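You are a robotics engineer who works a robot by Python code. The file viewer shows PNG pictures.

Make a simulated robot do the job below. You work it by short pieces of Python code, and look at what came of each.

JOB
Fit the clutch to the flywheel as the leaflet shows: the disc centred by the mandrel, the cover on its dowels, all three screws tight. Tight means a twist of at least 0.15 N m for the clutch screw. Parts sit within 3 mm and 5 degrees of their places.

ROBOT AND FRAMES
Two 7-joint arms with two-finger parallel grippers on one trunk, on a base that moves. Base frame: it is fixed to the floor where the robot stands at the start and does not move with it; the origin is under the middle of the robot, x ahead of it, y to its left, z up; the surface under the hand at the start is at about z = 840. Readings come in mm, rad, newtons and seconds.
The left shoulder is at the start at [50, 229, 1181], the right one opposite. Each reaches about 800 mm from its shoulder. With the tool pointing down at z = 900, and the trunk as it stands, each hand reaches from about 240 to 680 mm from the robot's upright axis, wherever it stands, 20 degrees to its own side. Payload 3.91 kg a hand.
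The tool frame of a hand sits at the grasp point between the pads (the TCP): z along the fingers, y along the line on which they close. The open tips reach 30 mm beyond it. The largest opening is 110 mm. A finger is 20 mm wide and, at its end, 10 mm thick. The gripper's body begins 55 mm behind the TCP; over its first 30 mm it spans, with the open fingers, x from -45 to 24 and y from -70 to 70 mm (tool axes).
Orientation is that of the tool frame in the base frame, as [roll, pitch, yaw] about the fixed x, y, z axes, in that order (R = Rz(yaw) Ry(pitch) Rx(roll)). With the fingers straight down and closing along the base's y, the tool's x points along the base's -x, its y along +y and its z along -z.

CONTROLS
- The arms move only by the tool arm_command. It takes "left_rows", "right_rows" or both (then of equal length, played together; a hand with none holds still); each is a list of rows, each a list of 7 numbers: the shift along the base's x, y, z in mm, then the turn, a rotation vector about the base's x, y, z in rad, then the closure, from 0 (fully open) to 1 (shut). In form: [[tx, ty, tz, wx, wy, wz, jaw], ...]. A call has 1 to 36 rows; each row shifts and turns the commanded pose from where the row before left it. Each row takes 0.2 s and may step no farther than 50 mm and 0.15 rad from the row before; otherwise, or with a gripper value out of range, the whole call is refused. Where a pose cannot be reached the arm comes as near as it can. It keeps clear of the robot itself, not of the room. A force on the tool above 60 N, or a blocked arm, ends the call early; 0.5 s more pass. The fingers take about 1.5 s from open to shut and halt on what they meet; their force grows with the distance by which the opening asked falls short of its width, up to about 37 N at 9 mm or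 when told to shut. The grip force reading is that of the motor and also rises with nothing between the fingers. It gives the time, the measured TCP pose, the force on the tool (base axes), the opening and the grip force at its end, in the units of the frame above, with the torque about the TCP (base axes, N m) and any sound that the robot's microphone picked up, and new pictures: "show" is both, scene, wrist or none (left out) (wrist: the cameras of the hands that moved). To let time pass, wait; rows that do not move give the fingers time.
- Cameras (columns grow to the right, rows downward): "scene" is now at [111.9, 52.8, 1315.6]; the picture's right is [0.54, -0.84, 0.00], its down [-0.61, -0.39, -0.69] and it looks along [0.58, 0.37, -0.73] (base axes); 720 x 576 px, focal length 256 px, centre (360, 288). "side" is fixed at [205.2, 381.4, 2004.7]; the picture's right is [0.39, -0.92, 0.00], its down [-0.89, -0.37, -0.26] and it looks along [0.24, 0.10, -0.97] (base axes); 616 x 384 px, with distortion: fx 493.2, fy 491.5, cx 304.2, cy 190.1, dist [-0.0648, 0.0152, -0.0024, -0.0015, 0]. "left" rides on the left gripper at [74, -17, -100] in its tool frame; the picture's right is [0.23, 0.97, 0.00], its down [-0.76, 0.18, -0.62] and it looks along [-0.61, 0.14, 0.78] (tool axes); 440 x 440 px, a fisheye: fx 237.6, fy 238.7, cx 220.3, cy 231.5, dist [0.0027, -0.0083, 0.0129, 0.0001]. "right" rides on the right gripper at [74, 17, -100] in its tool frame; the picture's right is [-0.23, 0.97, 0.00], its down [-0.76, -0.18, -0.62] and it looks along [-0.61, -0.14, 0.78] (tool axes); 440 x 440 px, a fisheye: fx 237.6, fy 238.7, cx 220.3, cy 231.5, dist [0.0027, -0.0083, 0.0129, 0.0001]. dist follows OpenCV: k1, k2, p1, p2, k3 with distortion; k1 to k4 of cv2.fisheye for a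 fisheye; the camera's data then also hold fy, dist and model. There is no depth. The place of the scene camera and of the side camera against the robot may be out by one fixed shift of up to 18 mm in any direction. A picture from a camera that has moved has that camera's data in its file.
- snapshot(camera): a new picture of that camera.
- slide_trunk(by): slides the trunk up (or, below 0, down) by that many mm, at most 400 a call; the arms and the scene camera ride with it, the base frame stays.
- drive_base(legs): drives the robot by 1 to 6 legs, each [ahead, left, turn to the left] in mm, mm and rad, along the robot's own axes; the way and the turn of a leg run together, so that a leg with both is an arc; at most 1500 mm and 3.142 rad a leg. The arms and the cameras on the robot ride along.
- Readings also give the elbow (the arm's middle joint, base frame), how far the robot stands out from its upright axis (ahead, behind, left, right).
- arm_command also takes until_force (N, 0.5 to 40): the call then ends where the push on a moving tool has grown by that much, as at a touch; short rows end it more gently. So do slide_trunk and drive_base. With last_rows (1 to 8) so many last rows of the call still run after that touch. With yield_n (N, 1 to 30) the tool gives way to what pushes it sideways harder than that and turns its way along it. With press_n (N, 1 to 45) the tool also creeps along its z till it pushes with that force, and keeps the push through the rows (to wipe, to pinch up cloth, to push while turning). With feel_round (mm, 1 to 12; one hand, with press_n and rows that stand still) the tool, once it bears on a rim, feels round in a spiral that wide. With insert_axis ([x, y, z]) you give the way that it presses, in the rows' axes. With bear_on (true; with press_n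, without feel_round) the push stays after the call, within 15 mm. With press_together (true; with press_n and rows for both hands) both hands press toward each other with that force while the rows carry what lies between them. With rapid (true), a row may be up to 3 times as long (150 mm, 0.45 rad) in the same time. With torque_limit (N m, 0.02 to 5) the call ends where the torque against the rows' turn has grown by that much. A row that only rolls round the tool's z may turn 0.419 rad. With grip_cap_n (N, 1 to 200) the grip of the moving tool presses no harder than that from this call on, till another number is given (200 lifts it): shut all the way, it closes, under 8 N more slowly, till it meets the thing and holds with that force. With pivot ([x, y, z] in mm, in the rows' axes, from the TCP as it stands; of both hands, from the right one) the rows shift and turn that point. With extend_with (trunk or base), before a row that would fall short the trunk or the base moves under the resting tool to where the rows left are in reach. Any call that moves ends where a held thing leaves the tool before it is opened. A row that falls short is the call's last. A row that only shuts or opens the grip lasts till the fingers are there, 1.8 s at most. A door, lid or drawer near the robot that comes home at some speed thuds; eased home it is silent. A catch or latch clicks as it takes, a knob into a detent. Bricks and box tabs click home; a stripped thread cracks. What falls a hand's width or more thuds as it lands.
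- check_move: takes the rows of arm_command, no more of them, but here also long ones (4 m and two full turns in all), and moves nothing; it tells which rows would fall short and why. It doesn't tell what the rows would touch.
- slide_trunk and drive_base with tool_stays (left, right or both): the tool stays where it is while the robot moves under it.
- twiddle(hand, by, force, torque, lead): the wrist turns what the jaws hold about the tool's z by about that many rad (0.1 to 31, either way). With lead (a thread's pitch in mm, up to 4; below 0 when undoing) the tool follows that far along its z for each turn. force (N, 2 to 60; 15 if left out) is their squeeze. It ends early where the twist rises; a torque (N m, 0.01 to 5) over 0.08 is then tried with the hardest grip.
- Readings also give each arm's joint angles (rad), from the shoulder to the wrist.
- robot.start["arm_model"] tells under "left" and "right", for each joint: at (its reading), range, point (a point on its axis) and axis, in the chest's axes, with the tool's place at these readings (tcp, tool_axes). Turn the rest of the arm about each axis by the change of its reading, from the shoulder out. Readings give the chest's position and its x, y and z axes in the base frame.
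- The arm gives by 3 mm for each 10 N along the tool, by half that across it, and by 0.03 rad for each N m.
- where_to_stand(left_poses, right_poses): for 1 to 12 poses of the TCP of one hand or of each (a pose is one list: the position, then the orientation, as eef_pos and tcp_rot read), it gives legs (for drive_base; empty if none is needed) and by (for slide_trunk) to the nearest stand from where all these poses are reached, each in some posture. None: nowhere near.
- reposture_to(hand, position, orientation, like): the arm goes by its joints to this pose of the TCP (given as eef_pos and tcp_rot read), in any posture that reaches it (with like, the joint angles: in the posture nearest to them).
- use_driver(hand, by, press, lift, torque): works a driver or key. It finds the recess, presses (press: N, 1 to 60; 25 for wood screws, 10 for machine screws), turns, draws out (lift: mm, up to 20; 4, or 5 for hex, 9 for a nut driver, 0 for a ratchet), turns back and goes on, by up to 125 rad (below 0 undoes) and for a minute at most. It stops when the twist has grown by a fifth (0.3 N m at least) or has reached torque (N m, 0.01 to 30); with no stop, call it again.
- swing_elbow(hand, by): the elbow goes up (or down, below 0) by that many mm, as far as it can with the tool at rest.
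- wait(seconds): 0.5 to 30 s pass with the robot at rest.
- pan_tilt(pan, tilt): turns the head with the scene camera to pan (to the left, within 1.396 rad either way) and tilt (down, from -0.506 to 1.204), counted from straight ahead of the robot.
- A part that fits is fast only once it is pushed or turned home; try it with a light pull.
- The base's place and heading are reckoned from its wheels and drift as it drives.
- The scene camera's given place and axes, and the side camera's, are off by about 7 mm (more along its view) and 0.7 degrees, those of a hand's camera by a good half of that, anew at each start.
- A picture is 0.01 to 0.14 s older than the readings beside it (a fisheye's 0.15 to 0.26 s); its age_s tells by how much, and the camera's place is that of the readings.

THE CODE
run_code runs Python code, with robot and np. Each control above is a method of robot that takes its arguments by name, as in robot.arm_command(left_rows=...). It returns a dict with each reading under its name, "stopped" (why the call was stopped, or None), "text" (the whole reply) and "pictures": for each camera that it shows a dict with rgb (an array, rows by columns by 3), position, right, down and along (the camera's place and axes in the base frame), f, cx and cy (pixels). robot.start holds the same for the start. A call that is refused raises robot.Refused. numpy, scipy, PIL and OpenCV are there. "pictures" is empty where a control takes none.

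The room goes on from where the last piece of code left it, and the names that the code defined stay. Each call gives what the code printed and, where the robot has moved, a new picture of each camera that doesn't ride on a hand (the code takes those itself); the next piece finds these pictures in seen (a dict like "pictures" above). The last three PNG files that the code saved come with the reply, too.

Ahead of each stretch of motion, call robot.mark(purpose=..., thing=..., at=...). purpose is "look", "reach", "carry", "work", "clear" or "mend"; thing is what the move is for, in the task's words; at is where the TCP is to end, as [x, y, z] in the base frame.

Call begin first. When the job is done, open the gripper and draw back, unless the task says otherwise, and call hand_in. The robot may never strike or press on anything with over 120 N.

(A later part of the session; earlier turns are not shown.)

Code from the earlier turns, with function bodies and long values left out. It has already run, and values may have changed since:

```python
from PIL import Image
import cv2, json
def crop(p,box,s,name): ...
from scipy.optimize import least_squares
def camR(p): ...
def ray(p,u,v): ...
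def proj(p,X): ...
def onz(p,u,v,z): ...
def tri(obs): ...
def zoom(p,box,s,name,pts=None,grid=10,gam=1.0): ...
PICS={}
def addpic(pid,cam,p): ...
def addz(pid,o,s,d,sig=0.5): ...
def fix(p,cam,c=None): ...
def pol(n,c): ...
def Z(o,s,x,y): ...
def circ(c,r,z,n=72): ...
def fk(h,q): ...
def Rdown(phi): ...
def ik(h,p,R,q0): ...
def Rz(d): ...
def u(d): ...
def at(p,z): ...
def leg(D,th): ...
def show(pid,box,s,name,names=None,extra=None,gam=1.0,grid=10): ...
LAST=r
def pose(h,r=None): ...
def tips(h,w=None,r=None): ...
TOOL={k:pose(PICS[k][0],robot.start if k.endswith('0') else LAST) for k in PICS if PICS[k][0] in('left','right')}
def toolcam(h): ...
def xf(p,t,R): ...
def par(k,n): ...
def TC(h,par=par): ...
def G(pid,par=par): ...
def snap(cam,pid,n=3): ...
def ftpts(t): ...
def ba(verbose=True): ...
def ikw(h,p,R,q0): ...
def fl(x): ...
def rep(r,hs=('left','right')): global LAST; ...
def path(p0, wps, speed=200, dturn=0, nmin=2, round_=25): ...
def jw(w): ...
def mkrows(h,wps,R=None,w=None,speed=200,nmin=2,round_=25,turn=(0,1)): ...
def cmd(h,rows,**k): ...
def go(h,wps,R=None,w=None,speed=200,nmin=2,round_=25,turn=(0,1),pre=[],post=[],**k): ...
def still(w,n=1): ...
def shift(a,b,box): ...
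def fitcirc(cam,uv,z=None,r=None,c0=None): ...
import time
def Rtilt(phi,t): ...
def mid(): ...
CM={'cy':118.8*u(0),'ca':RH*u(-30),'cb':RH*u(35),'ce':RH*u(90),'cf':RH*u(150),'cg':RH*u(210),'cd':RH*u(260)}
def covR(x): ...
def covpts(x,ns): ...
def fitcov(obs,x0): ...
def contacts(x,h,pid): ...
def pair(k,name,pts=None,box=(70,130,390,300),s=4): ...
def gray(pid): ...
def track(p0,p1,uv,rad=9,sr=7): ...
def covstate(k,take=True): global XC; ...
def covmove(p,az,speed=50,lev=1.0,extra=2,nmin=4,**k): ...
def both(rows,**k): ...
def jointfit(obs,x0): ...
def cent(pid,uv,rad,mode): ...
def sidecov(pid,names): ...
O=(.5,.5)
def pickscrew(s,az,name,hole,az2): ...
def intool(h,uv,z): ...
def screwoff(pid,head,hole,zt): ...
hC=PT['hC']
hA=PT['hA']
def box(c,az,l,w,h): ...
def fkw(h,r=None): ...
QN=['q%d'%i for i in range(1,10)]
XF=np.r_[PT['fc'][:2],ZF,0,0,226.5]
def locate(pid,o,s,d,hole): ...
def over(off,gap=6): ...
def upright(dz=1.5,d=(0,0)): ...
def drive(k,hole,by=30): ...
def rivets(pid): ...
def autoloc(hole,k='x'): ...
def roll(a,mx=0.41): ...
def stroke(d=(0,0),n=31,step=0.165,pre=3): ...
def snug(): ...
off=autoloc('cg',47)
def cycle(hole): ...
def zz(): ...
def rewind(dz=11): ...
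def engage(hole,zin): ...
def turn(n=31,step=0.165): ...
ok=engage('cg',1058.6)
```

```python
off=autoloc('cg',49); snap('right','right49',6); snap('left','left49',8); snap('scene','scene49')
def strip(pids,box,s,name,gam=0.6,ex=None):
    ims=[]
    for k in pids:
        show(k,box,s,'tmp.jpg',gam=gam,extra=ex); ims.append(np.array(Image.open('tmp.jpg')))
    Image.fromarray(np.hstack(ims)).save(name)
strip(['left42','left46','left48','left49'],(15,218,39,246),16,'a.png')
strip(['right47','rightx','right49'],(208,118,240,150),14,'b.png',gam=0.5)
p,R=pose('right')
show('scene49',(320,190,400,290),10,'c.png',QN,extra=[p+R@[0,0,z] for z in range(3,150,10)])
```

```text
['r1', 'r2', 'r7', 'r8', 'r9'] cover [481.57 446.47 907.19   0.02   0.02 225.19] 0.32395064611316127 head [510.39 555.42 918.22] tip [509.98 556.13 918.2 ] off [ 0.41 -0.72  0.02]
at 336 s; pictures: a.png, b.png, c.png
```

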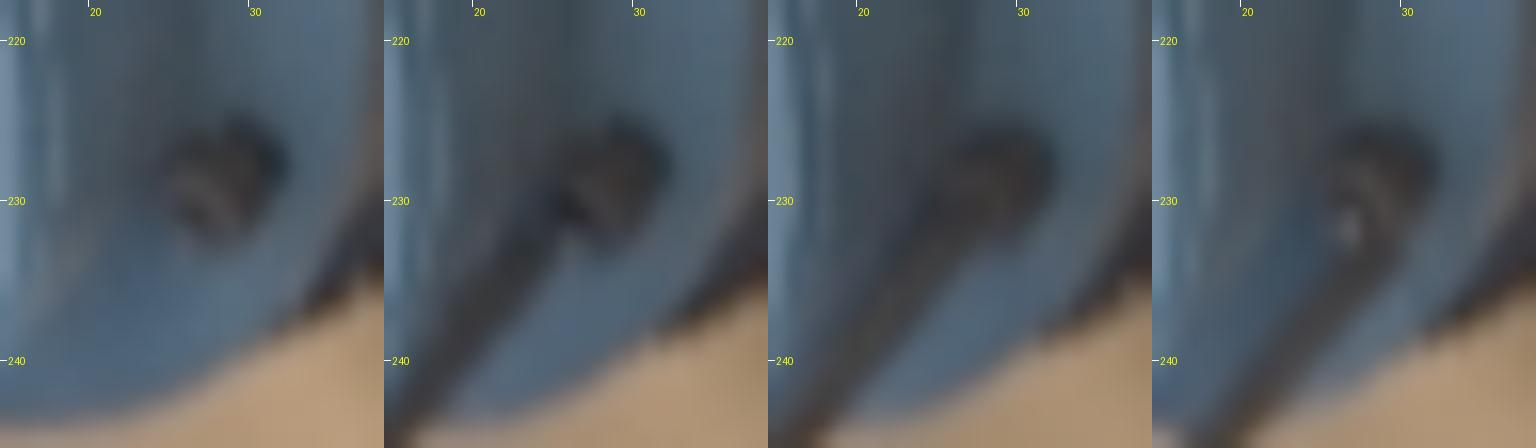

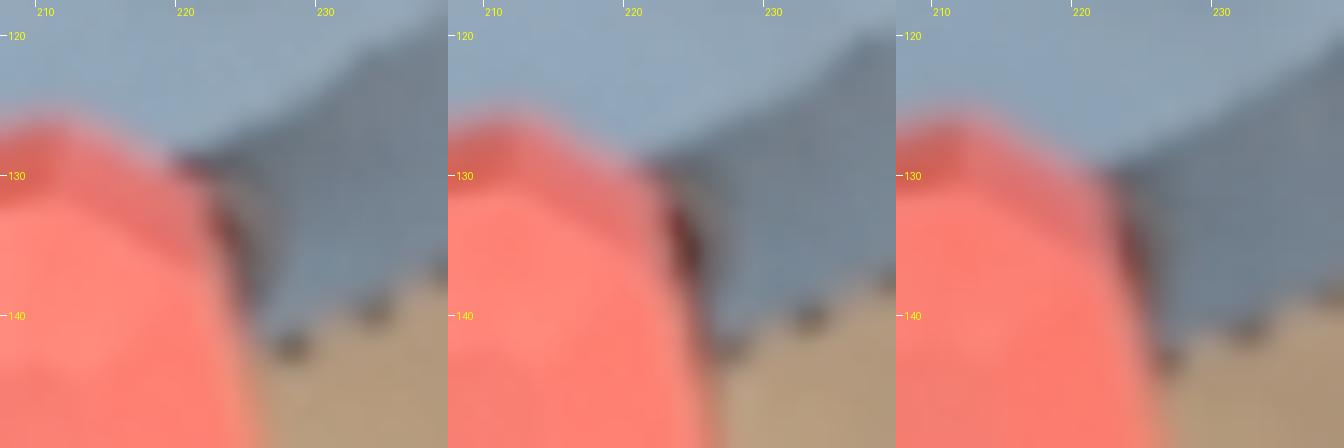

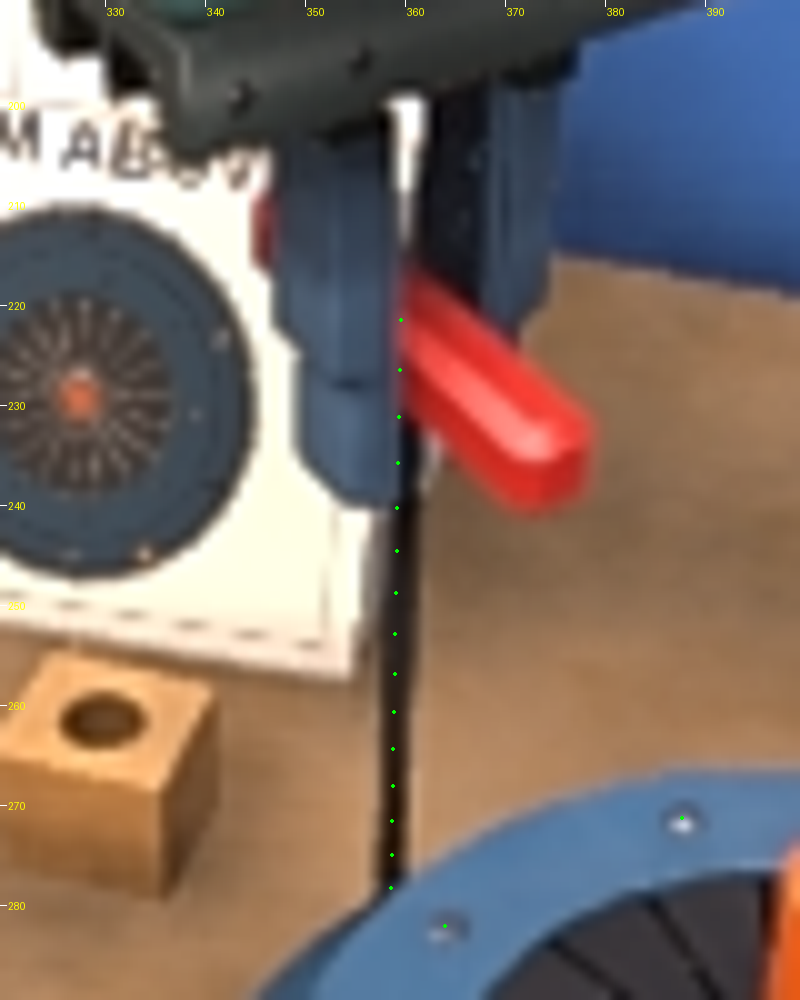

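```python
cmd('right',[[0,0,5,0,0,0,1]]+still(0,3))
off=autoloc('cg',50); snap('left','left50',8)
def seek(d,n=14):
    cmd('right',[[d[0],d[1],0,0,0,0,1]]+still(0,2)+[[0,0,0,0,0,-0.08,1]]*n,press_n=4,torque_limit=0.25); print('z',zz()); return LAST['stopped']
if np.linalg.norm(off[:2])>0.8:
    cmd('right',[[off[0],off[1],0,0,0,0,1]]+still(0,2)); off=autoloc('cg',50); snap('left','left50',8)
seek(off[:2]*0.5)
snap('left','left51',8)
strip(['left42','left50','left51'],(15,218,39,246),16,'a.png')
```

```text
t 336.8 stopped None
right [ 511.8  554.8 1063.8] az 248.67 lean [-0.19 -0.23] F [0.0, -0.1, -0.5] T [-0.02, 0.0, 0.0] w 15.4 37.1 q [1.67, -0.044, -1.489, 1.107, -1.513, 1.689, -2.735]
left_mean force : [-0.09, 0.1, -0.23]
right_mean force : [-0.31, 0.04, -0.9]
right joints allow a turn about the tool's z of : [5.76, -0.175]
['r1', 'r2', 'r7', 'r8', 'r9'] cover [483.79 445.66 907.68   0.02   0.   226.28] 0.2950714112064838 head [510.53 555.14 918.73] tip [511.33 554.22 920.8 ] off [-0.8   0.92 -2.07]
t 337.5 stopped None
right [ 510.6  555.8 1063. ] az 248.67 lean [-0.19 -0.23] F [0.4, -0.3, -0.8] T [0.0, -0.02, 0.0] w 15.4 36.8 q [1.67, -0.047, -1.489, 1.103, -1.513, 1.689, -2.735]
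left_mean force : [0.1, 0.23, -0.17]
right_mean force : [0.04, -0.31, -1.06]
right joints allow a turn about the tool's z of : [5.76, -0.175]
['r1', 'r2', 'r7', 'r8', 'r9'] cover [483.12 445.55 906.41   0.01   0.03 226.3 ] 0.45242788888459584 head [509.8  555.05 917.42] tip [510.13 555.22 920.  ] off [-0.32 -0.17 -2.58]
t 341.3 stopped None
right [ 511.4  555.  1062.2] az 184.67 lean [-0.21 -0.22] F [0.7, -1.1, 3.6] T [0.0, -0.03, -0.02] w 15.4 37.3 q [1.676, -0.042, -1.506, 1.11, -1.499, 1.674, -1.616]
right joints allow a turn about the tool's z of : [4.538, -1.396]
z 1061.6576052504015
at 341 s; pictures: scene, side, a.png
```

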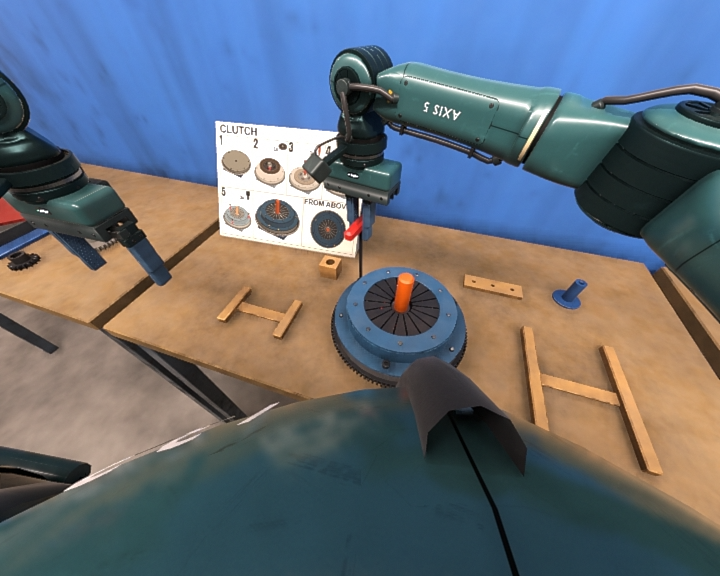

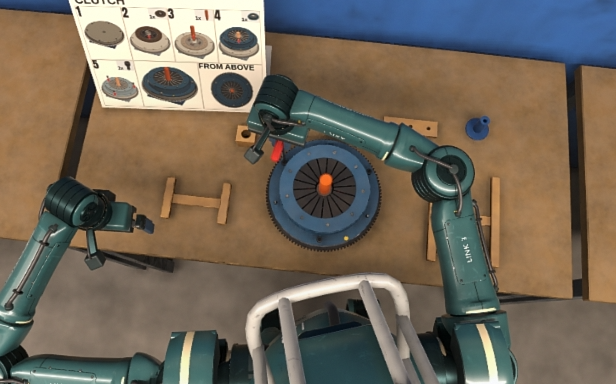

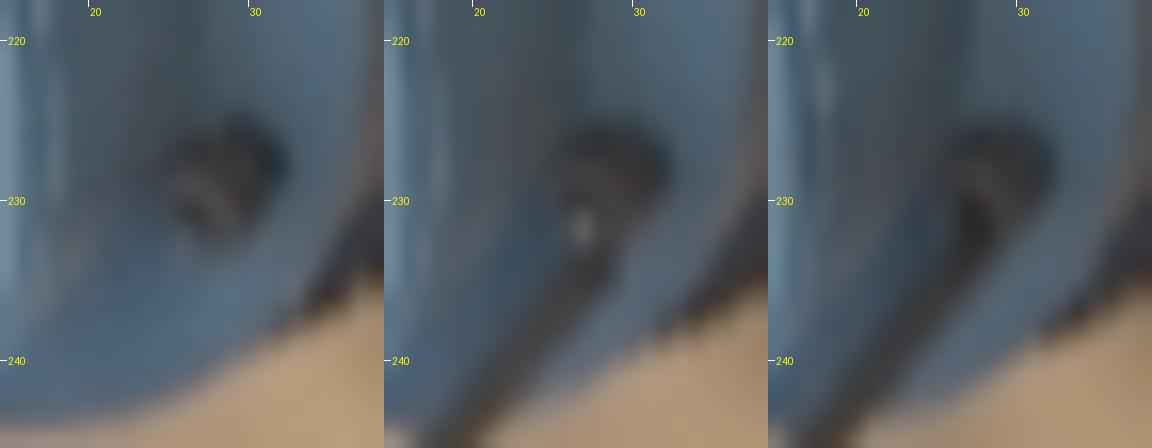

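```python
from scipy.ndimage import map_coordinates
def shaft(pid,t,R,zs):
    cam=G(pid); g=PICS[pid][1]['rgb'].astype(np.float32).max(2); v=t-cam['position']; n=np.cross(R[:,2],v); n/=np.linalg.norm(n)
    ss=np.arange(-13,13.01,0.25); out=[]
    for z in zs:
        uv=proj(cam,t+R[:,2]*z+ss[:,None]*n)
        if uv.min()<0: continue
        y=map_coordinates(g,[uv[:,1],uv[:,0]],order=1); i=np.argmin(np.convolve(y,np.ones(17),'valid'))+8
        a,b=i-28,i+28
        if a<0 or b>=len(ss): continue
        m=y[i-2:i+3].mean()
        if min(y[a],y[b])-m<20: continue
        wl=np.clip((y[a]-y[a:i])/(y[a]-m),0,1).sum(); wr=np.clip((y[b]-y[i+1:b+1])/(y[b]-m),0,1).sum()
        out.append((z,ss[i]+(wr-wl)*0.125))
    o=np.array(out); s=least_squares(lambda c:c[0]+c[1]*(o[:,0]-144)-o[:,1],[0,0],loss='soft_l1',f_scale=0.2)
    return n,s.x,np.median(np.abs(s.fun)),len(o)
def camshift(pid,names,n):
    cam=G(pid); e=[]
    for k in names:
        X=covpts(XF,[k])[0]; uv=cent(pid,proj(cam,X)[0],2.3,'red'); d=ray(cam,*uv); Y=cam['position']+d*((X-cam['position'])@d); e.append((Y-X)@n)
    return np.array(e)
snap('right','right51'); snap('scene','scene51')
for k in(46,49,50,51):
    t,R=TOOL['right%d'%k]
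    for c,nm in(('left',['r1','r9']),('scene',['r1','r9','r2'])):
        pid=c+str(k)
        if pid not in PICS: continue
        n,x,e,m=shaft(pid,t,R,np.arange(40,134,2.)); cs=camshift(pid,nm,n)
        print(pid,'n',n[:2],'tool n',(R.T@n)[:2],'off at tip %.2f slope*139 %.2f'%(x[0],x[1]*139),round(e,2),m,'camshift',cs,'tip-screw %.2f'%((t+R[:,2]*144-covpts(XF,['cg'])[0])@n+x[0]-cs.mean()))
ims=['right38','right44','right47','right50','right51']
strip(ims,(183,122,231,160),6,'a.png',gam=1.5)
strip(ims,(212,240,260,278),6,'b.png',gam=1)
d=rivets('right51'); print(list(d)); locate('right51',O,1,d,'cg')
```

```text
left46 n [-0.46 -0.89] tool n [1.   0.05] off at tip 3.27 slope*139 4.22 0.14 26 camshift [0.07 2.01] tip-screw 1.88
scene46 n [ 0.56 -0.83] tool n [ 0.52 -0.85] off at tip 3.14 slope*139 0.24 0.05 47 camshift [-0.34 -0.21 -0.66] tip-screw 3.56
left49 n [-0.46 -0.89] tool n [1.   0.09] off at tip -1.99 slope*139 -2.42 0.12 30 camshift [0.2  1.04] tip-screw -5.23
scene49 n [ 0.55 -0.83] tool n [ 0.56 -0.83] off at tip -0.01 slope*139 -0.90 0.1 47 camshift [-0.72 -0.1  -0.55] tip-screw -1.77
left50 n [-0.46 -0.89] tool n [0.99 0.1 ] off at tip -2.75 slope*139 -2.55 0.09 29 camshift [-1.15  0.91] tip-screw -4.38
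left51 n [-0.46 -0.89] tool n [ 0.53 -0.85] off at tip -1.35 slope*139 -1.66 0.15 30 camshift [0.03 0.58] tip-screw -3.05
scene51 n [ 0.55 -0.83] tool n [-0.48 -0.87] off at tip 2.13 slope*139 2.93 0.13 47 camshift [-0.65 -0.27 -0.21] tip-screw 2.27
['r2', 'r3', 'r4', 'r5', 'r6', 'r7', 'r8', 'r9']
cover [480.02 447.08 916.72  -2.02  -1.58 224.  ] 13.713520387899363 head [510.83 555.75 924.75] tip [510.87 554.44 919.2 ] off [-0.05  1.31  5.55]
at 341 s; pictures: a.png, b.png
```

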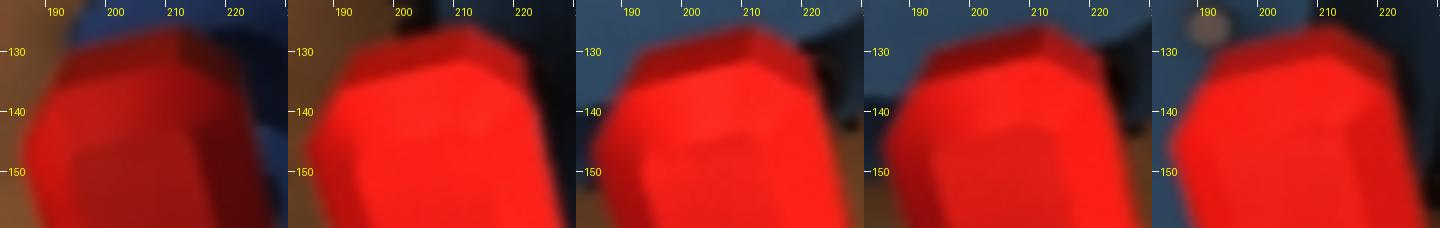

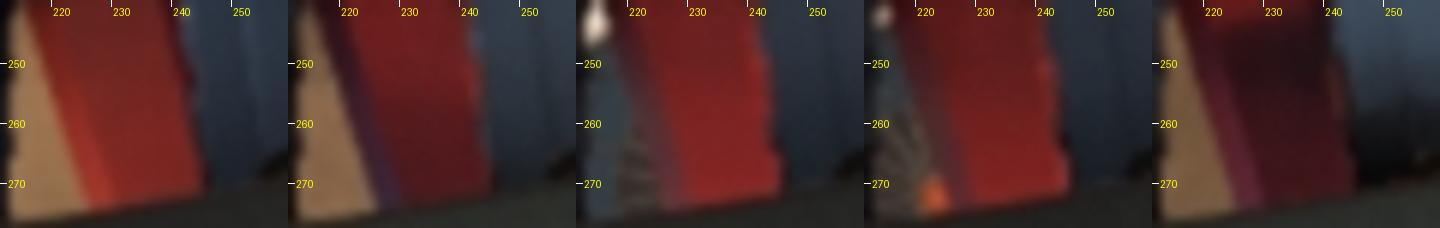

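```python
def reg(p0,p1,box):
    A,B=[gray(k)[box[1]:box[3],box[0]:box[2]] for k in(p0,p1)]
    A,B=[np.log(x+10) for x in(A,B)]; A,B=[x-cv2.GaussianBlur(x,(0,0),2.5) for x in(A,B)]
    W=np.eye(2,3,dtype=np.float32); cc_,W=cv2.findTransformECC(A,B,W,cv2.MOTION_TRANSLATION,(3,80,1e-6),None,3); return W[:,2]
RB={'left':('left42',(2,175,50,226)),'scene':('scene42',(335,284,455,350))}
def refcam(pid):
    c=PICS[pid][0]; r0,bx=RB[c]; q=G(r0); s=reg(r0,pid,bx)+RS[c]; q['cx']+=s[0]; q['cy']+=s[1]; return q
RS={}
for c,nm in(('left',['r1','r2','r9']),('scene',['r1','r2','r3','r4','r5','r6','r9'])):
    pid=RB[c][0]; uv=proj(G(pid),covpts(XF,nm)); e=np.array([cent(pid,q,2.3,'red')-q for q in uv]); RS[c]=e.mean(0); print(c,RS[c],e.std(0))
def shaft2(pid,t,ax,zs):
    cam=refcam(pid); g=PICS[pid][1]['rgb'].astype(np.float32).max(2); n=np.cross(ax,t-cam['position']); n/=np.linalg.norm(n)
    ss=np.arange(-15,15.01,0.25); out=[]
    for z in zs:
        uv=proj(cam,t+ax*z+ss[:,None]*n)
        if uv.min()<0: continue
        y=map_coordinates(g,[uv[:,1],uv[:,0]],order=1); i=np.argmin(np.convolve(y,np.ones(17),'valid'))+8; a,b=i-28,i+28
        if a<0 or b>=len(ss): continue
        m=y[i-2:i+3].mean()
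        if min(y[a],y[b])-m<20: continue
        wl=np.clip((y[a]-y[a:i])/(y[a]-m),0,1).sum(); wr=np.clip((y[b]-y[i+1:b+1])/(y[b]-m),0,1).sum(); out.append((z,ss[i]+(wr-wl)*0.125))
    o=np.array(out); s=least_squares(lambda c:c[0]+c[1]*o[:,0]-o[:,1],[0,0],loss='soft_l1',f_scale=0.2); return n[:2],s.x
def tipmeas(k,hole,take=True):
    H=at(covpts(XF,[hole])[0],917); N=[];B=[]
    for c in('left','scene'):
        if take: snap(c,c+str(k),4)
        n,x=shaft2(c+str(k),H,np.array([0,0,-1.]),np.arange(-100,-10,2.)); N.append(n); B.append(x)
    X=np.linalg.solve(N,B); print('tip-screw',X[:,0],'shaft lean mm',X[:,1]*139); return X[:,0],X[:,1]*139
for k in(46,49,51): e,l=tipmeas(k,'cg',False)
```

```text
left [-0.15  0.19] [0.62 0.2 ]
scene [-0.01  0.52] [0.22 0.48]
tip-screw [ 1.24 -2.86] shaft lean mm [-3.15 -2.81]
tip-screw [3.14 4.69] shaft lean mm [0.9  2.55]
tip-screw [5.14 1.28] shaft lean mm [ 3.24 -1.22]
at 341 s; pictures: none, as the robot has not moved
```

```python
cmd('right',[[0,0,3.5,0,0,0,1],[-2.2,-0.5,0,0,0,0,1],[-2.2,-0.5,0,0,0,0,1]]+still(0,2))
e,l=tipmeas(52,'cg')
seek(-e+[0.3,-0.3])
e,l=tipmeas(53,'cg')
strip(['left42','left52','left53'],(15,218,39,246),16,'a.png')
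```

```text
t 342.3 stopped None
right [ 506.7  555.  1063. ] az 184.67 lean [-0.22 -0.17] F [-0.3, -0.4, -1.3] T [-0.02, -0.03, -0.03] w 15.4 37.1 q [1.677, -0.04, -1.504, 1.127, -1.496, 1.676, -1.6]
left_mean force : [0.03, 0.18, 0.4]
right_mean force : [0.0, 0.42, -0.56]
right joints allow a turn about the tool's z of : [4.538, -1.396]
tip-screw [0.53 0.97] shaft lean mm [ 2.25 -2.46]
t 346.1 stopped None
right [ 507.6  552.8 1059.8] az 120.66 lean [0.05 0.76] F [1.2, 2.7, 2.4] T [0.29, -0.18, 0.01] w 15.4 37.2 q [1.686, -0.024, -1.525, 1.154, -1.484, 1.646, -0.475]
right joints allow a turn about the tool's z of : [3.491, -2.443]
z 1059.6992203320028
tip-screw [ 0.41 -0.99] shaft lean mm [ 1.16 -4.56]
at 346 s; pictures: scene, side, a.png
```

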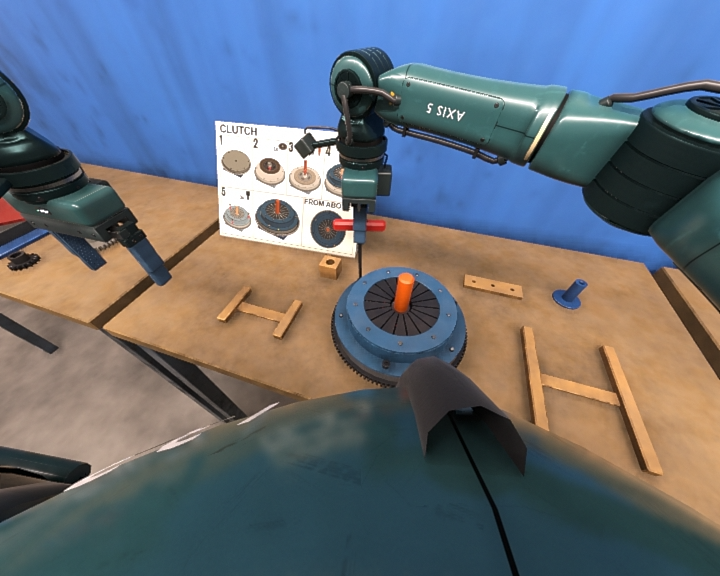

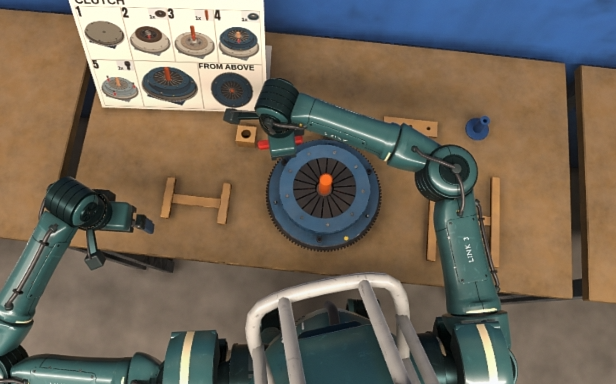

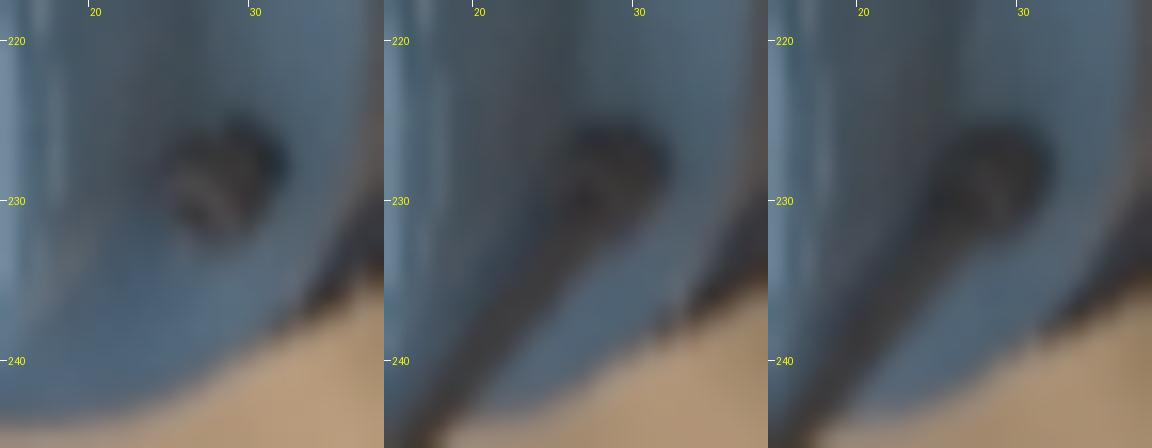

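```python
cmd('right',[[1.9,-0.17,0,0,0,0,1]]*3+still(0,2)+[[-0.6,1.0,0,0,0,-0.06,1],[-0.6,1.0,0,0,0,-0.12,1]]+[[0,0,0,0,0,-0.165,1]]*18+still(0,3),press_n=5,torque_limit=0.25); print('z',zz())
def toolerr(l):
    p,R=pose('right'); return (R.T@np.r_[l-[-0.9,-2.4]-R[:2,2]*139,0])[:2]
e,l=tipmeas(54,'cg'); print(toolerr(l))
```

```text
t 352.1 stopped None
right [ 510.7  553.6 1055.9] az 299.84 lean [-0.27 -0.29] F [-1.0, -1.4, 3.5] T [-0.21, 0.1, 0.04] w 15.4 37.1 q [1.737, -0.035, -1.625, 1.124, -1.391, 1.595, 2.653]
left_mean force : [0.11, -0.06, 0.12]
right_mean force : [-0.65, -1.67, 3.17]
right joints allow a turn about the tool's z of : [0.349, -5.585]
z 1055.4327364812123
tip-screw [ 0.18 -0.79] shaft lean mm [-5.12 -1.43]
[-3.22  2.27]
at 352 s; pictures: scene, side
```

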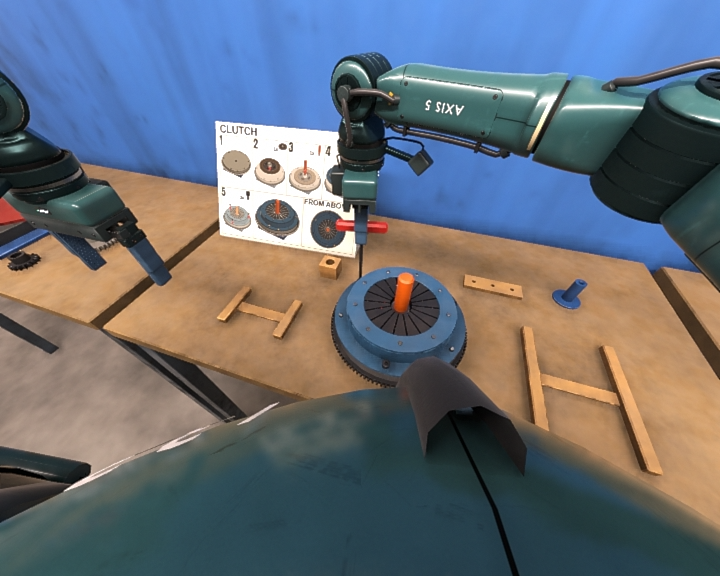

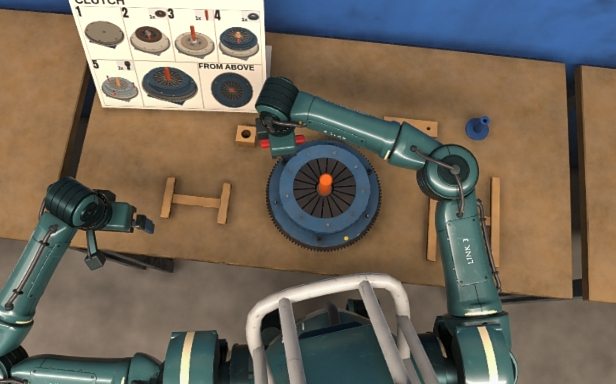

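```python
BIAS={'cg':np.array([0.25,-0.85])}
def rewind(dz=10): cmd('right',[[0,0,dz*.45,0,0,0,1],[0,0,dz*.55,0,0,0,1]]+roll(5*np.pi/3+0.08)+still(0,2))
def aimin(hole,k='x'):
    e,l=tipmeas(k,hole); d=BIAS[hole]-e; print('tool err',toolerr(l),'d',d)
    if np.linalg.norm(d)>7: raise RuntimeError('aim')
    cmd('right',[[d[0],d[1],0,0,0,0,1]]+still(0,1))
    cmd('right',still(0,3)+[[0,0,0,0,0,-0.05,1]]*3,press_n=4,torque_limit=0.25); print('z',zz()); return d
def turn(d,n=29):
    # carry the hand back over the screw's axis during the first quarter turn
    cmd('right',[[-d[0]/8,-d[1]/8,0,0,0,-a,1] for a in[.08,.14]+[.165]*6]+[[0,0,0,0,0,-0.165,1]]*(n-5),press_n=5,torque_limit=0.25); print('z',zz()); return LAST['stopped']
z0=zz(); rewind(); d=aimin('cg')
if LAST['stopped'] is None and zz()<z0+2.5: turn(d)
```

```text
t 355.9 stopped None
right [ 510.8  553.5 1063.7] az 244.61 lean [-0.21  0.16] F [0.0, 0.3, -0.2] T [0.0, -0.02, -0.03] w 15.4 37.2 q [1.669, -0.035, -1.485, 1.124, -1.517, 1.682, -2.656]
left_mean force : [-0.08, -0.28, -0.05]
right_mean force : [-0.18, -0.27, -0.63]
right joints allow a turn about the tool's z of : [5.585, -0.349]
tip-screw [2.28 1.5 ] shaft lean mm [-1.72  0.63]
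tool err [-2.24  1.4 ] d [-2.03 -2.35]
t 356.4 stopped None
right [ 508.6  552.3 1063.9] az 244.55 lean [-0.16  0.27] F [0.4, -0.1, -1.2] T [-0.02, -0.01, 0.03] w 15.4 37.2 q [1.667, -0.024, -1.485, 1.147, -1.515, 1.682, -2.642]
right joints allow a turn about the tool's z of : [5.585, -0.349]
t 358.1 stopped None
right [ 508.6  552.4 1055.1] az 236.30 lean [0.2  0.14] F [1.3, 0.7, 3.0] T [0.1, -0.12, -0.02] w 15.4 36.7 q [1.658, -0.024, -1.496, 1.154, -1.524, 1.669, -2.492]
right joints allow a turn about the tool's z of : [5.411, -0.349]
z 1055.3816154120032
t 365.0 stopped None
right [ 510.   555.2 1055.9] az 299.95 lean [-0.02 -0.61] F [-1.3, -1.8, 4.0] T [-0.25, 0.12, 0.03] w 15.4 37.2 q [1.726, -0.042, -1.611, 1.117, -1.41, 1.607, 2.651]
right joints allow a turn about the tool's z of : [0.349, -5.585]
z 1054.9674631161918
at 365 s; pictures: scene, side
```

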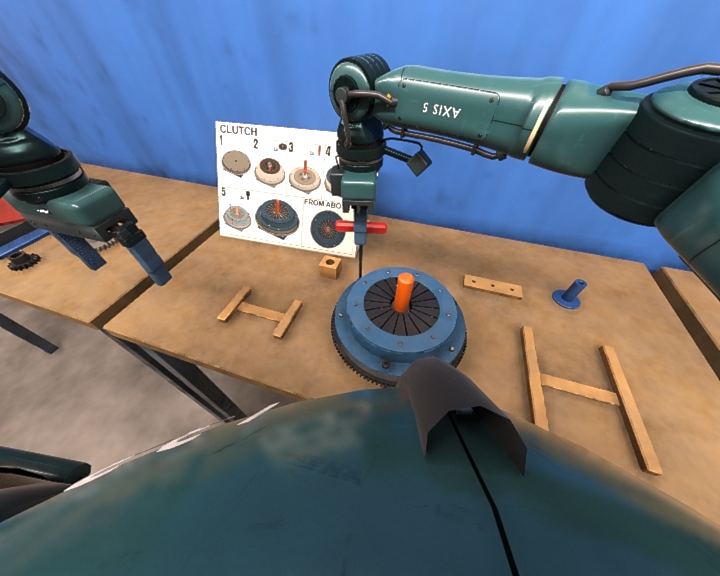

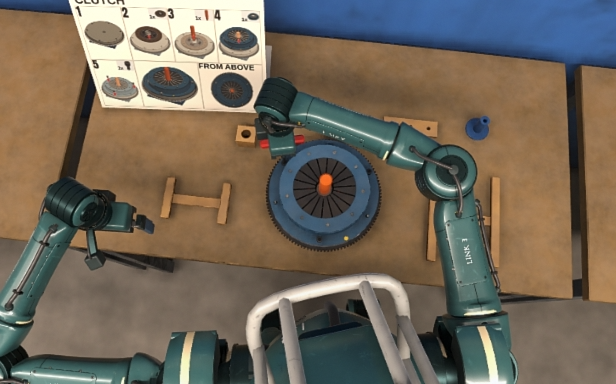

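```python
def rewind(d=(0,0),dz=10):
    rows=roll(5*np.pi/3+0.08)
    for r_ in rows: r_[0]=d[0]/len(rows); r_[1]=d[1]/len(rows)
    cmd('right',[[0,0,dz*.45,0,0,0,1],[0,0,dz*.55,0,0,0,1]]+rows+still(0,2))
def aimin(hole,k='x'):
    e,l=tipmeas(k,hole); d=BIAS[hole]-e; print('tool err',toolerr(l),'d',d)
    if np.linalg.norm(d)>7: raise RuntimeError('aim')
    if np.linalg.norm(d)>1.5: cmd('right',[[d[0],d[1],0,0,0,0,1]]); f=0
    else: f=1
    cmd('right',[[f*d[0],f*d[1],0,0,0,0,1]]+still(0,2)+[[0,0,0,0,0,-0.05,1]]*3,press_n=4,torque_limit=0.25); print('z',zz()); return d
def cycle(hole,d0):
    z0=zz(); rewind(d0); d=d0+aimin(hole)
    if LAST['stopped'] is None:
        if zz()>z0+2.5: return 'high',d
        turn(d*0.8)
    return LAST['stopped'],d
st,d=cycle('cg',d); print(st)
if st and 'torque' in st: snug()
```

```text
t 368.8 stopped None
right [ 510.2  550.8 1063.5] az 244.49 lean [-0.16  0.14] F [0.1, -0.1, -0.3] T [-0.02, 0.0, 0.07] w 15.4 36.7 q [1.663, -0.024, -1.48, 1.141, -1.518, 1.686, -2.646]
left_mean force : [0.0, 0.17, 0.09]
right_mean force : [0.25, -0.01, -0.86]
right joints allow a turn about the tool's z of : [5.585, -0.349]
tip-screw [ 0.03 -1.74] shaft lean mm [-4.39 -0.75]
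tool err [0.16 3.36] d [0.22 0.89]
t 370.4 stopped None
right [ 509.3  552.8 1055.5] az 236.13 lean [-0.17 -0.09] F [-0.6, 0.0, 2.7] T [0.0, 0.02, 0.03] w 15.4 36.3 q [1.653, -0.031, -1.492, 1.134, -1.525, 1.676, -2.503]
right joints allow a turn about the tool's z of : [5.411, -0.349]
z 1055.11771530032
t 377.2 stopped None
right [ 510.5  554.5 1054.4] az 300.36 lean [-0.03 -0.35] F [-1.1, -1.0, 4.7] T [-0.02, 0.1, 0.11] w 15.4 36.5 q [1.716, -0.035, -1.597, 1.126, -1.424, 1.611, 2.649]
right joints allow a turn about the tool's z of : [0.349, -5.585]
z 1053.8922074437587
None
at 377 s; pictures: scene, side
```

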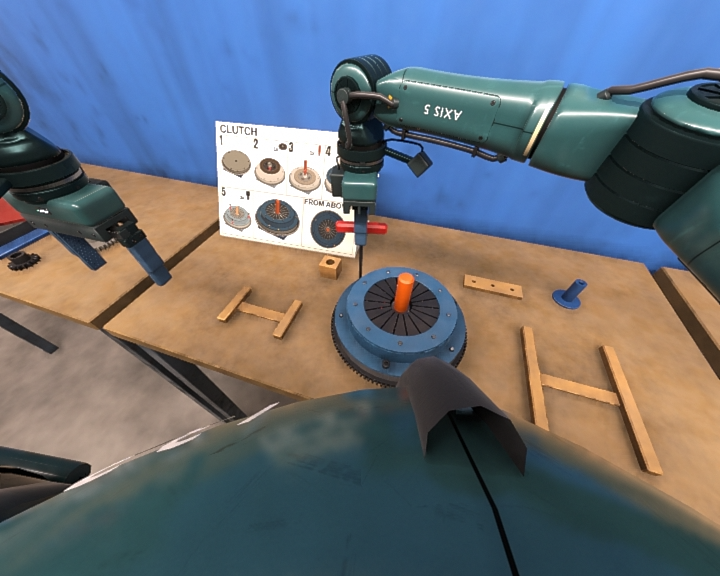

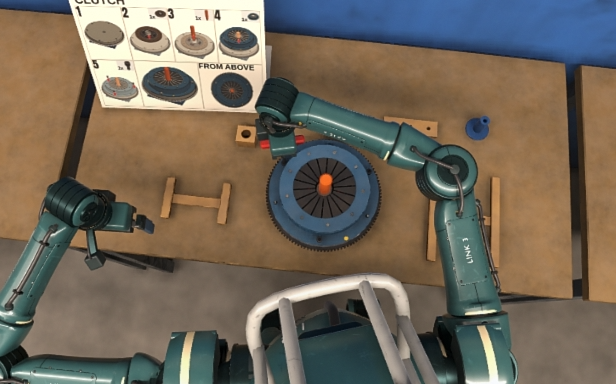

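```python
cmd('right',[[0,0,0,0,0,-0.03,1]]*10,press_n=6,torque_limit=0.3); print(zz())
```

```text
t 381.2 stopped stopped in row 10 (right hand): the torque grew by the amount asked; the commanded pose is now the measured one
right [ 510.1  554.9 1054.4] az 285.97 lean [ 0.14 -0.38] F [-0.1, 0.2, 0.2] T [-0.03, -0.03, 0.12] w 15.4 37.8 q [1.723, -0.038, -1.607, 1.127, -1.417, 1.604, 2.904]
right joints allow a turn about the tool's z of : [0.0, -5.76]
stopped in row 10 (right hand) : the torque grew by the amount asked; the commanded pose is now the measured one
1053.8131881529862
at 381 s; pictures: scene, side
```

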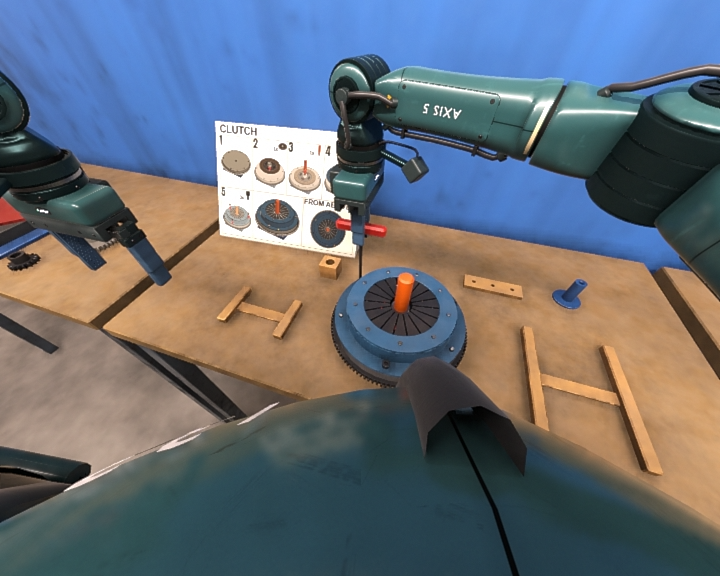

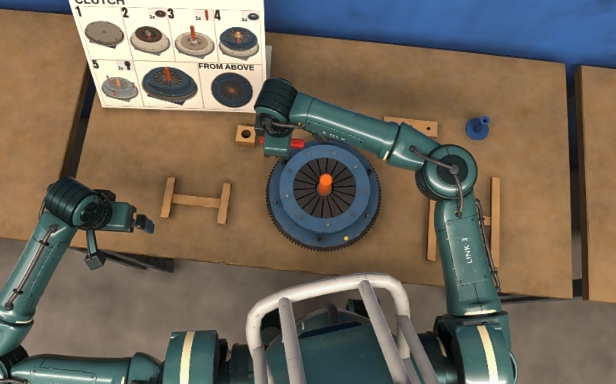

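```python
snap('right','right55'); d=rivets('right55'); print(list(d))
off=locate('right55',O,1,d,'cg'); E=pose('right')[1].T@off; print('tip in tool',E); tipmeas(55,'cg')
show('right55',(40,0,400,285),3,'a.png',extra=covpts(XF,list(CM)),gam=0.8)
p,R=pose('right'); az=np.degrees(np.arctan2(R[1,0],R[0,0]))%360
t=hA-Rdown(279)@np.clip([E[0],E[1],0],-3,3)
X,f=path(p,[at(p,1108),at(t,1108),at(t,1068)],70,0,2,12)
g=np.clip((f-0.05)/0.9,0,1)*np.radians(279+360-az)
rows=[fl(X[i+1]-X[i])+[0,0,float(g[i+1]-g[i]),1] for i in range(len(f)-1)]; print(len(rows),np.diff(g).max())
print(robot.check_move(right_rows=rows+[[0,0,-2,0,0,-0.7,1]]*8)['text'])
```

```text
['r1', 'r2', 'r3', 'r8', 'r9']
cover [483.69 446.51 907.91  -0.01   0.   226.23] 0.3958260804991025 head [510.52 555.97 918.89] tip [510.46 553.96 911.4 ] off [0.06 2.01 7.48]
tip in tool [-1.87 -0.62 -7.5 ]
tip-screw [-0.2  -0.92] shaft lean mm [-4.79 -2.98]
23 0.3260036303208569
every row is in reach
at 381 s; pictures: scene, side, a.png
```

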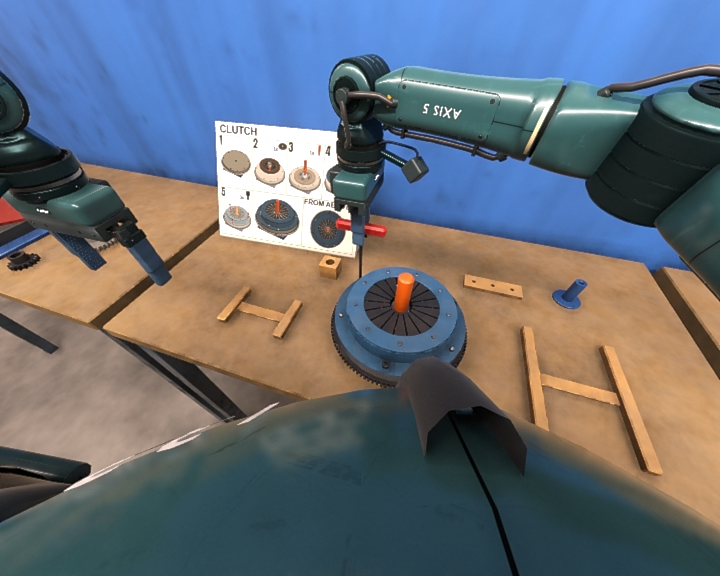

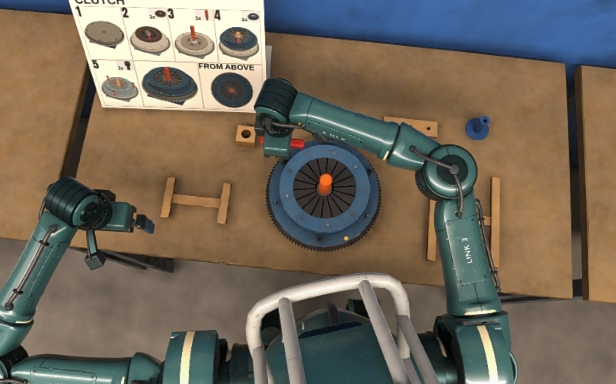

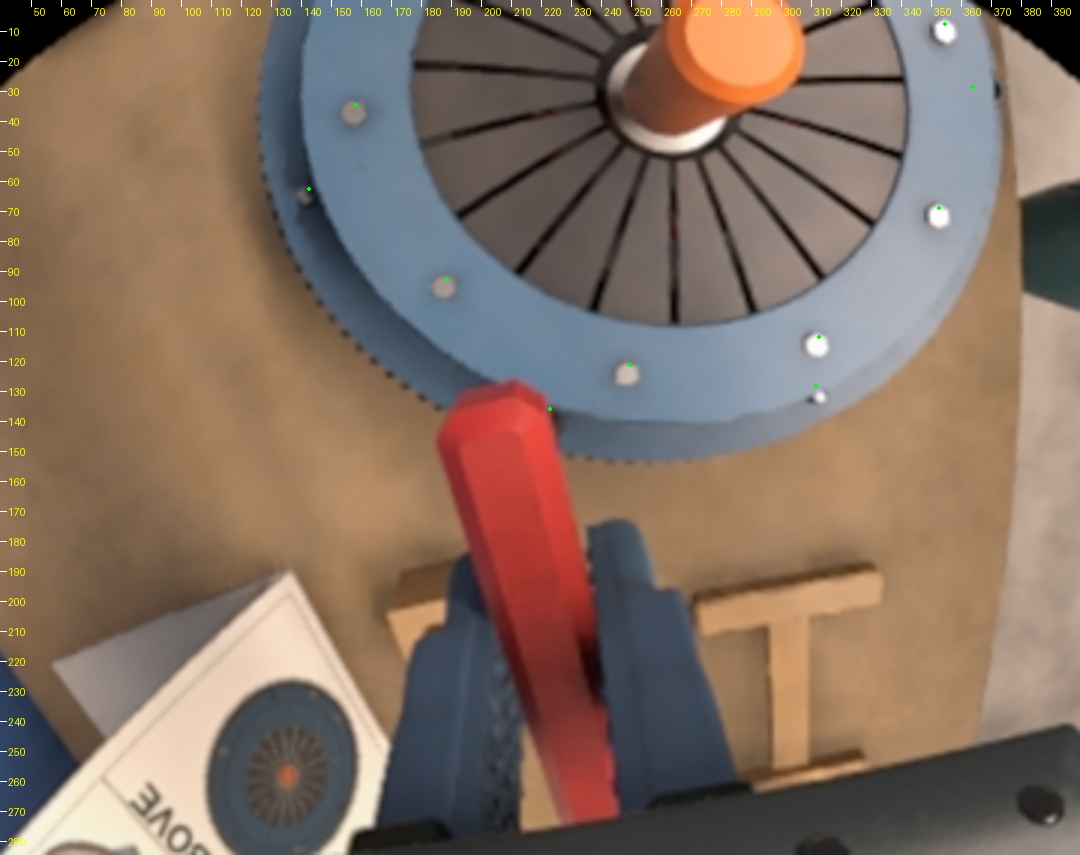

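```python
robot.mark(purpose='carry',thing='hex key',at=fl(at(hA,1068)))
TIP=np.array([-1.9,-0.6,144.])
cmd('right',rows+still(0,3))
off=autoloc('ca',56); snap('scene','scene56',4); snap('left','left56',6)
show('right56',(0,0,400,285),3,'a.png',extra=covpts(XF,list(CM)),gam=0.8)
def lat(pid,hole): 
    n,x=shaft2(pid,at(covpts(XF,[hole])[0],917),np.array([0,0,-1.]),np.arange(-70,-8,1.)); print('scene',n,x[0],x[1]*139); return n,x[0]
p,R=pose('right')
strip(['scene42','scene56'],(362,320,412,385),12,'b.png',gam=0.7,ex=[at(hA,z) for z in(919,940,960,980)])
strip(['left42','left56'],(15,218,39,246),16,'c.png')
```

```text
Traceback (most recent call last):
  File "code85", line 4, in <module>
    cmd('right',rows+still(0,3))
    ~~~^^^^^^^^^^^^^^^^^^^^^^^^^
  File "code15", line 31, in cmd
    def cmd(h,rows,**k): return rep(robot.arm_command(**{h+'_rows':rows},**k),[h])
                                    ~~~~~~~~~~~~~~~~~^^^^^^^^^^^^^^^^^^^^^^^^
Refused: row 3 steps farther than a row can; nothing moved
at 381 s; pictures: scene, side
```

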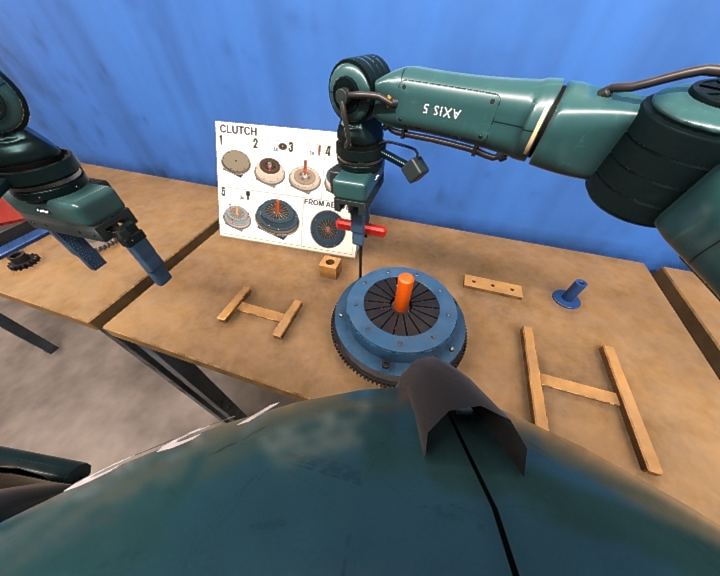

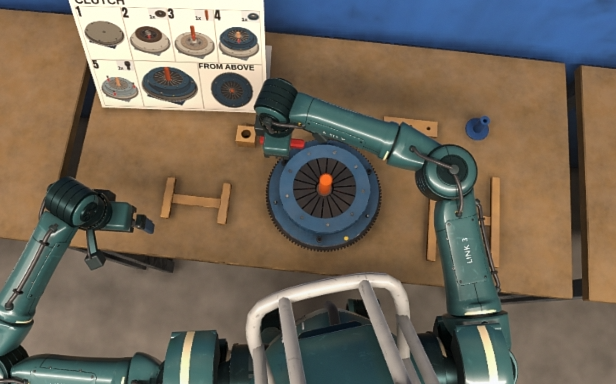

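```python
X,f=path(p,[at(p,1108),at(t,1108),at(t,1068)],90,0,2,12)
rows=[fl(X[i+1]-X[i])+[0,0,0.145 if i>1 else 0,1] for i in range(len(f)-1)]
rows+=roll(np.radians(279+360-az)-sum(r_[5] for r_ in rows)); print(len(rows))
cmd('right',rows+still(0,3))
off=autoloc('ca',56); snap('scene','scene56',4); snap('left','left56',6)
show('right56',(0,0,400,285),3,'a.png',extra=covpts(XF,list(CM)),gam=0.8)
def lat(pid,hole): 
    n,x=shaft2(pid,at(covpts(XF,[hole])[0],917),np.array([0,0,-1.]),np.arange(-70,-8,1.)); print('scene',n,x[0],x[1]*139); return n,x[0]
p,R=pose('right')
strip(['scene42','scene56'],(362,320,412,385),12,'b.png',gam=0.7,ex=[at(hA,z) for z in(919,940,960,980)])
strip(['left42','left56'],(15,218,39,246),16,'c.png')
```

```text
29
t 387.6 stopped None
right [ 375.7  410.4 1067.5] az 278.93 lean [-0.27 -0.33] F [1.0, 0.2, -0.2] T [0.04, -0.01, 0.0] w 15.4 37.2 q [1.635, 0.281, -1.386, 2.042, -1.414, 1.726, -2.641]
left_mean force : [-0.08, 0.43, 0.05]
right_mean force : [-0.06, 0.17, -0.31]
right joints allow a turn about the tool's z of : [6.283, -0.349]
['r1', 'r5', 'r6', 'r7', 'r8'] cover [482.02 446.07 907.41   0.02   0.09 226.3 ] 0.7088927250988133 head [373.87 414.43 918.58] tip [375.31 411.53 923.49] off [-1.45  2.89 -4.91]
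at 388 s; pictures: scene, side, a.png, b.png, c.png
```

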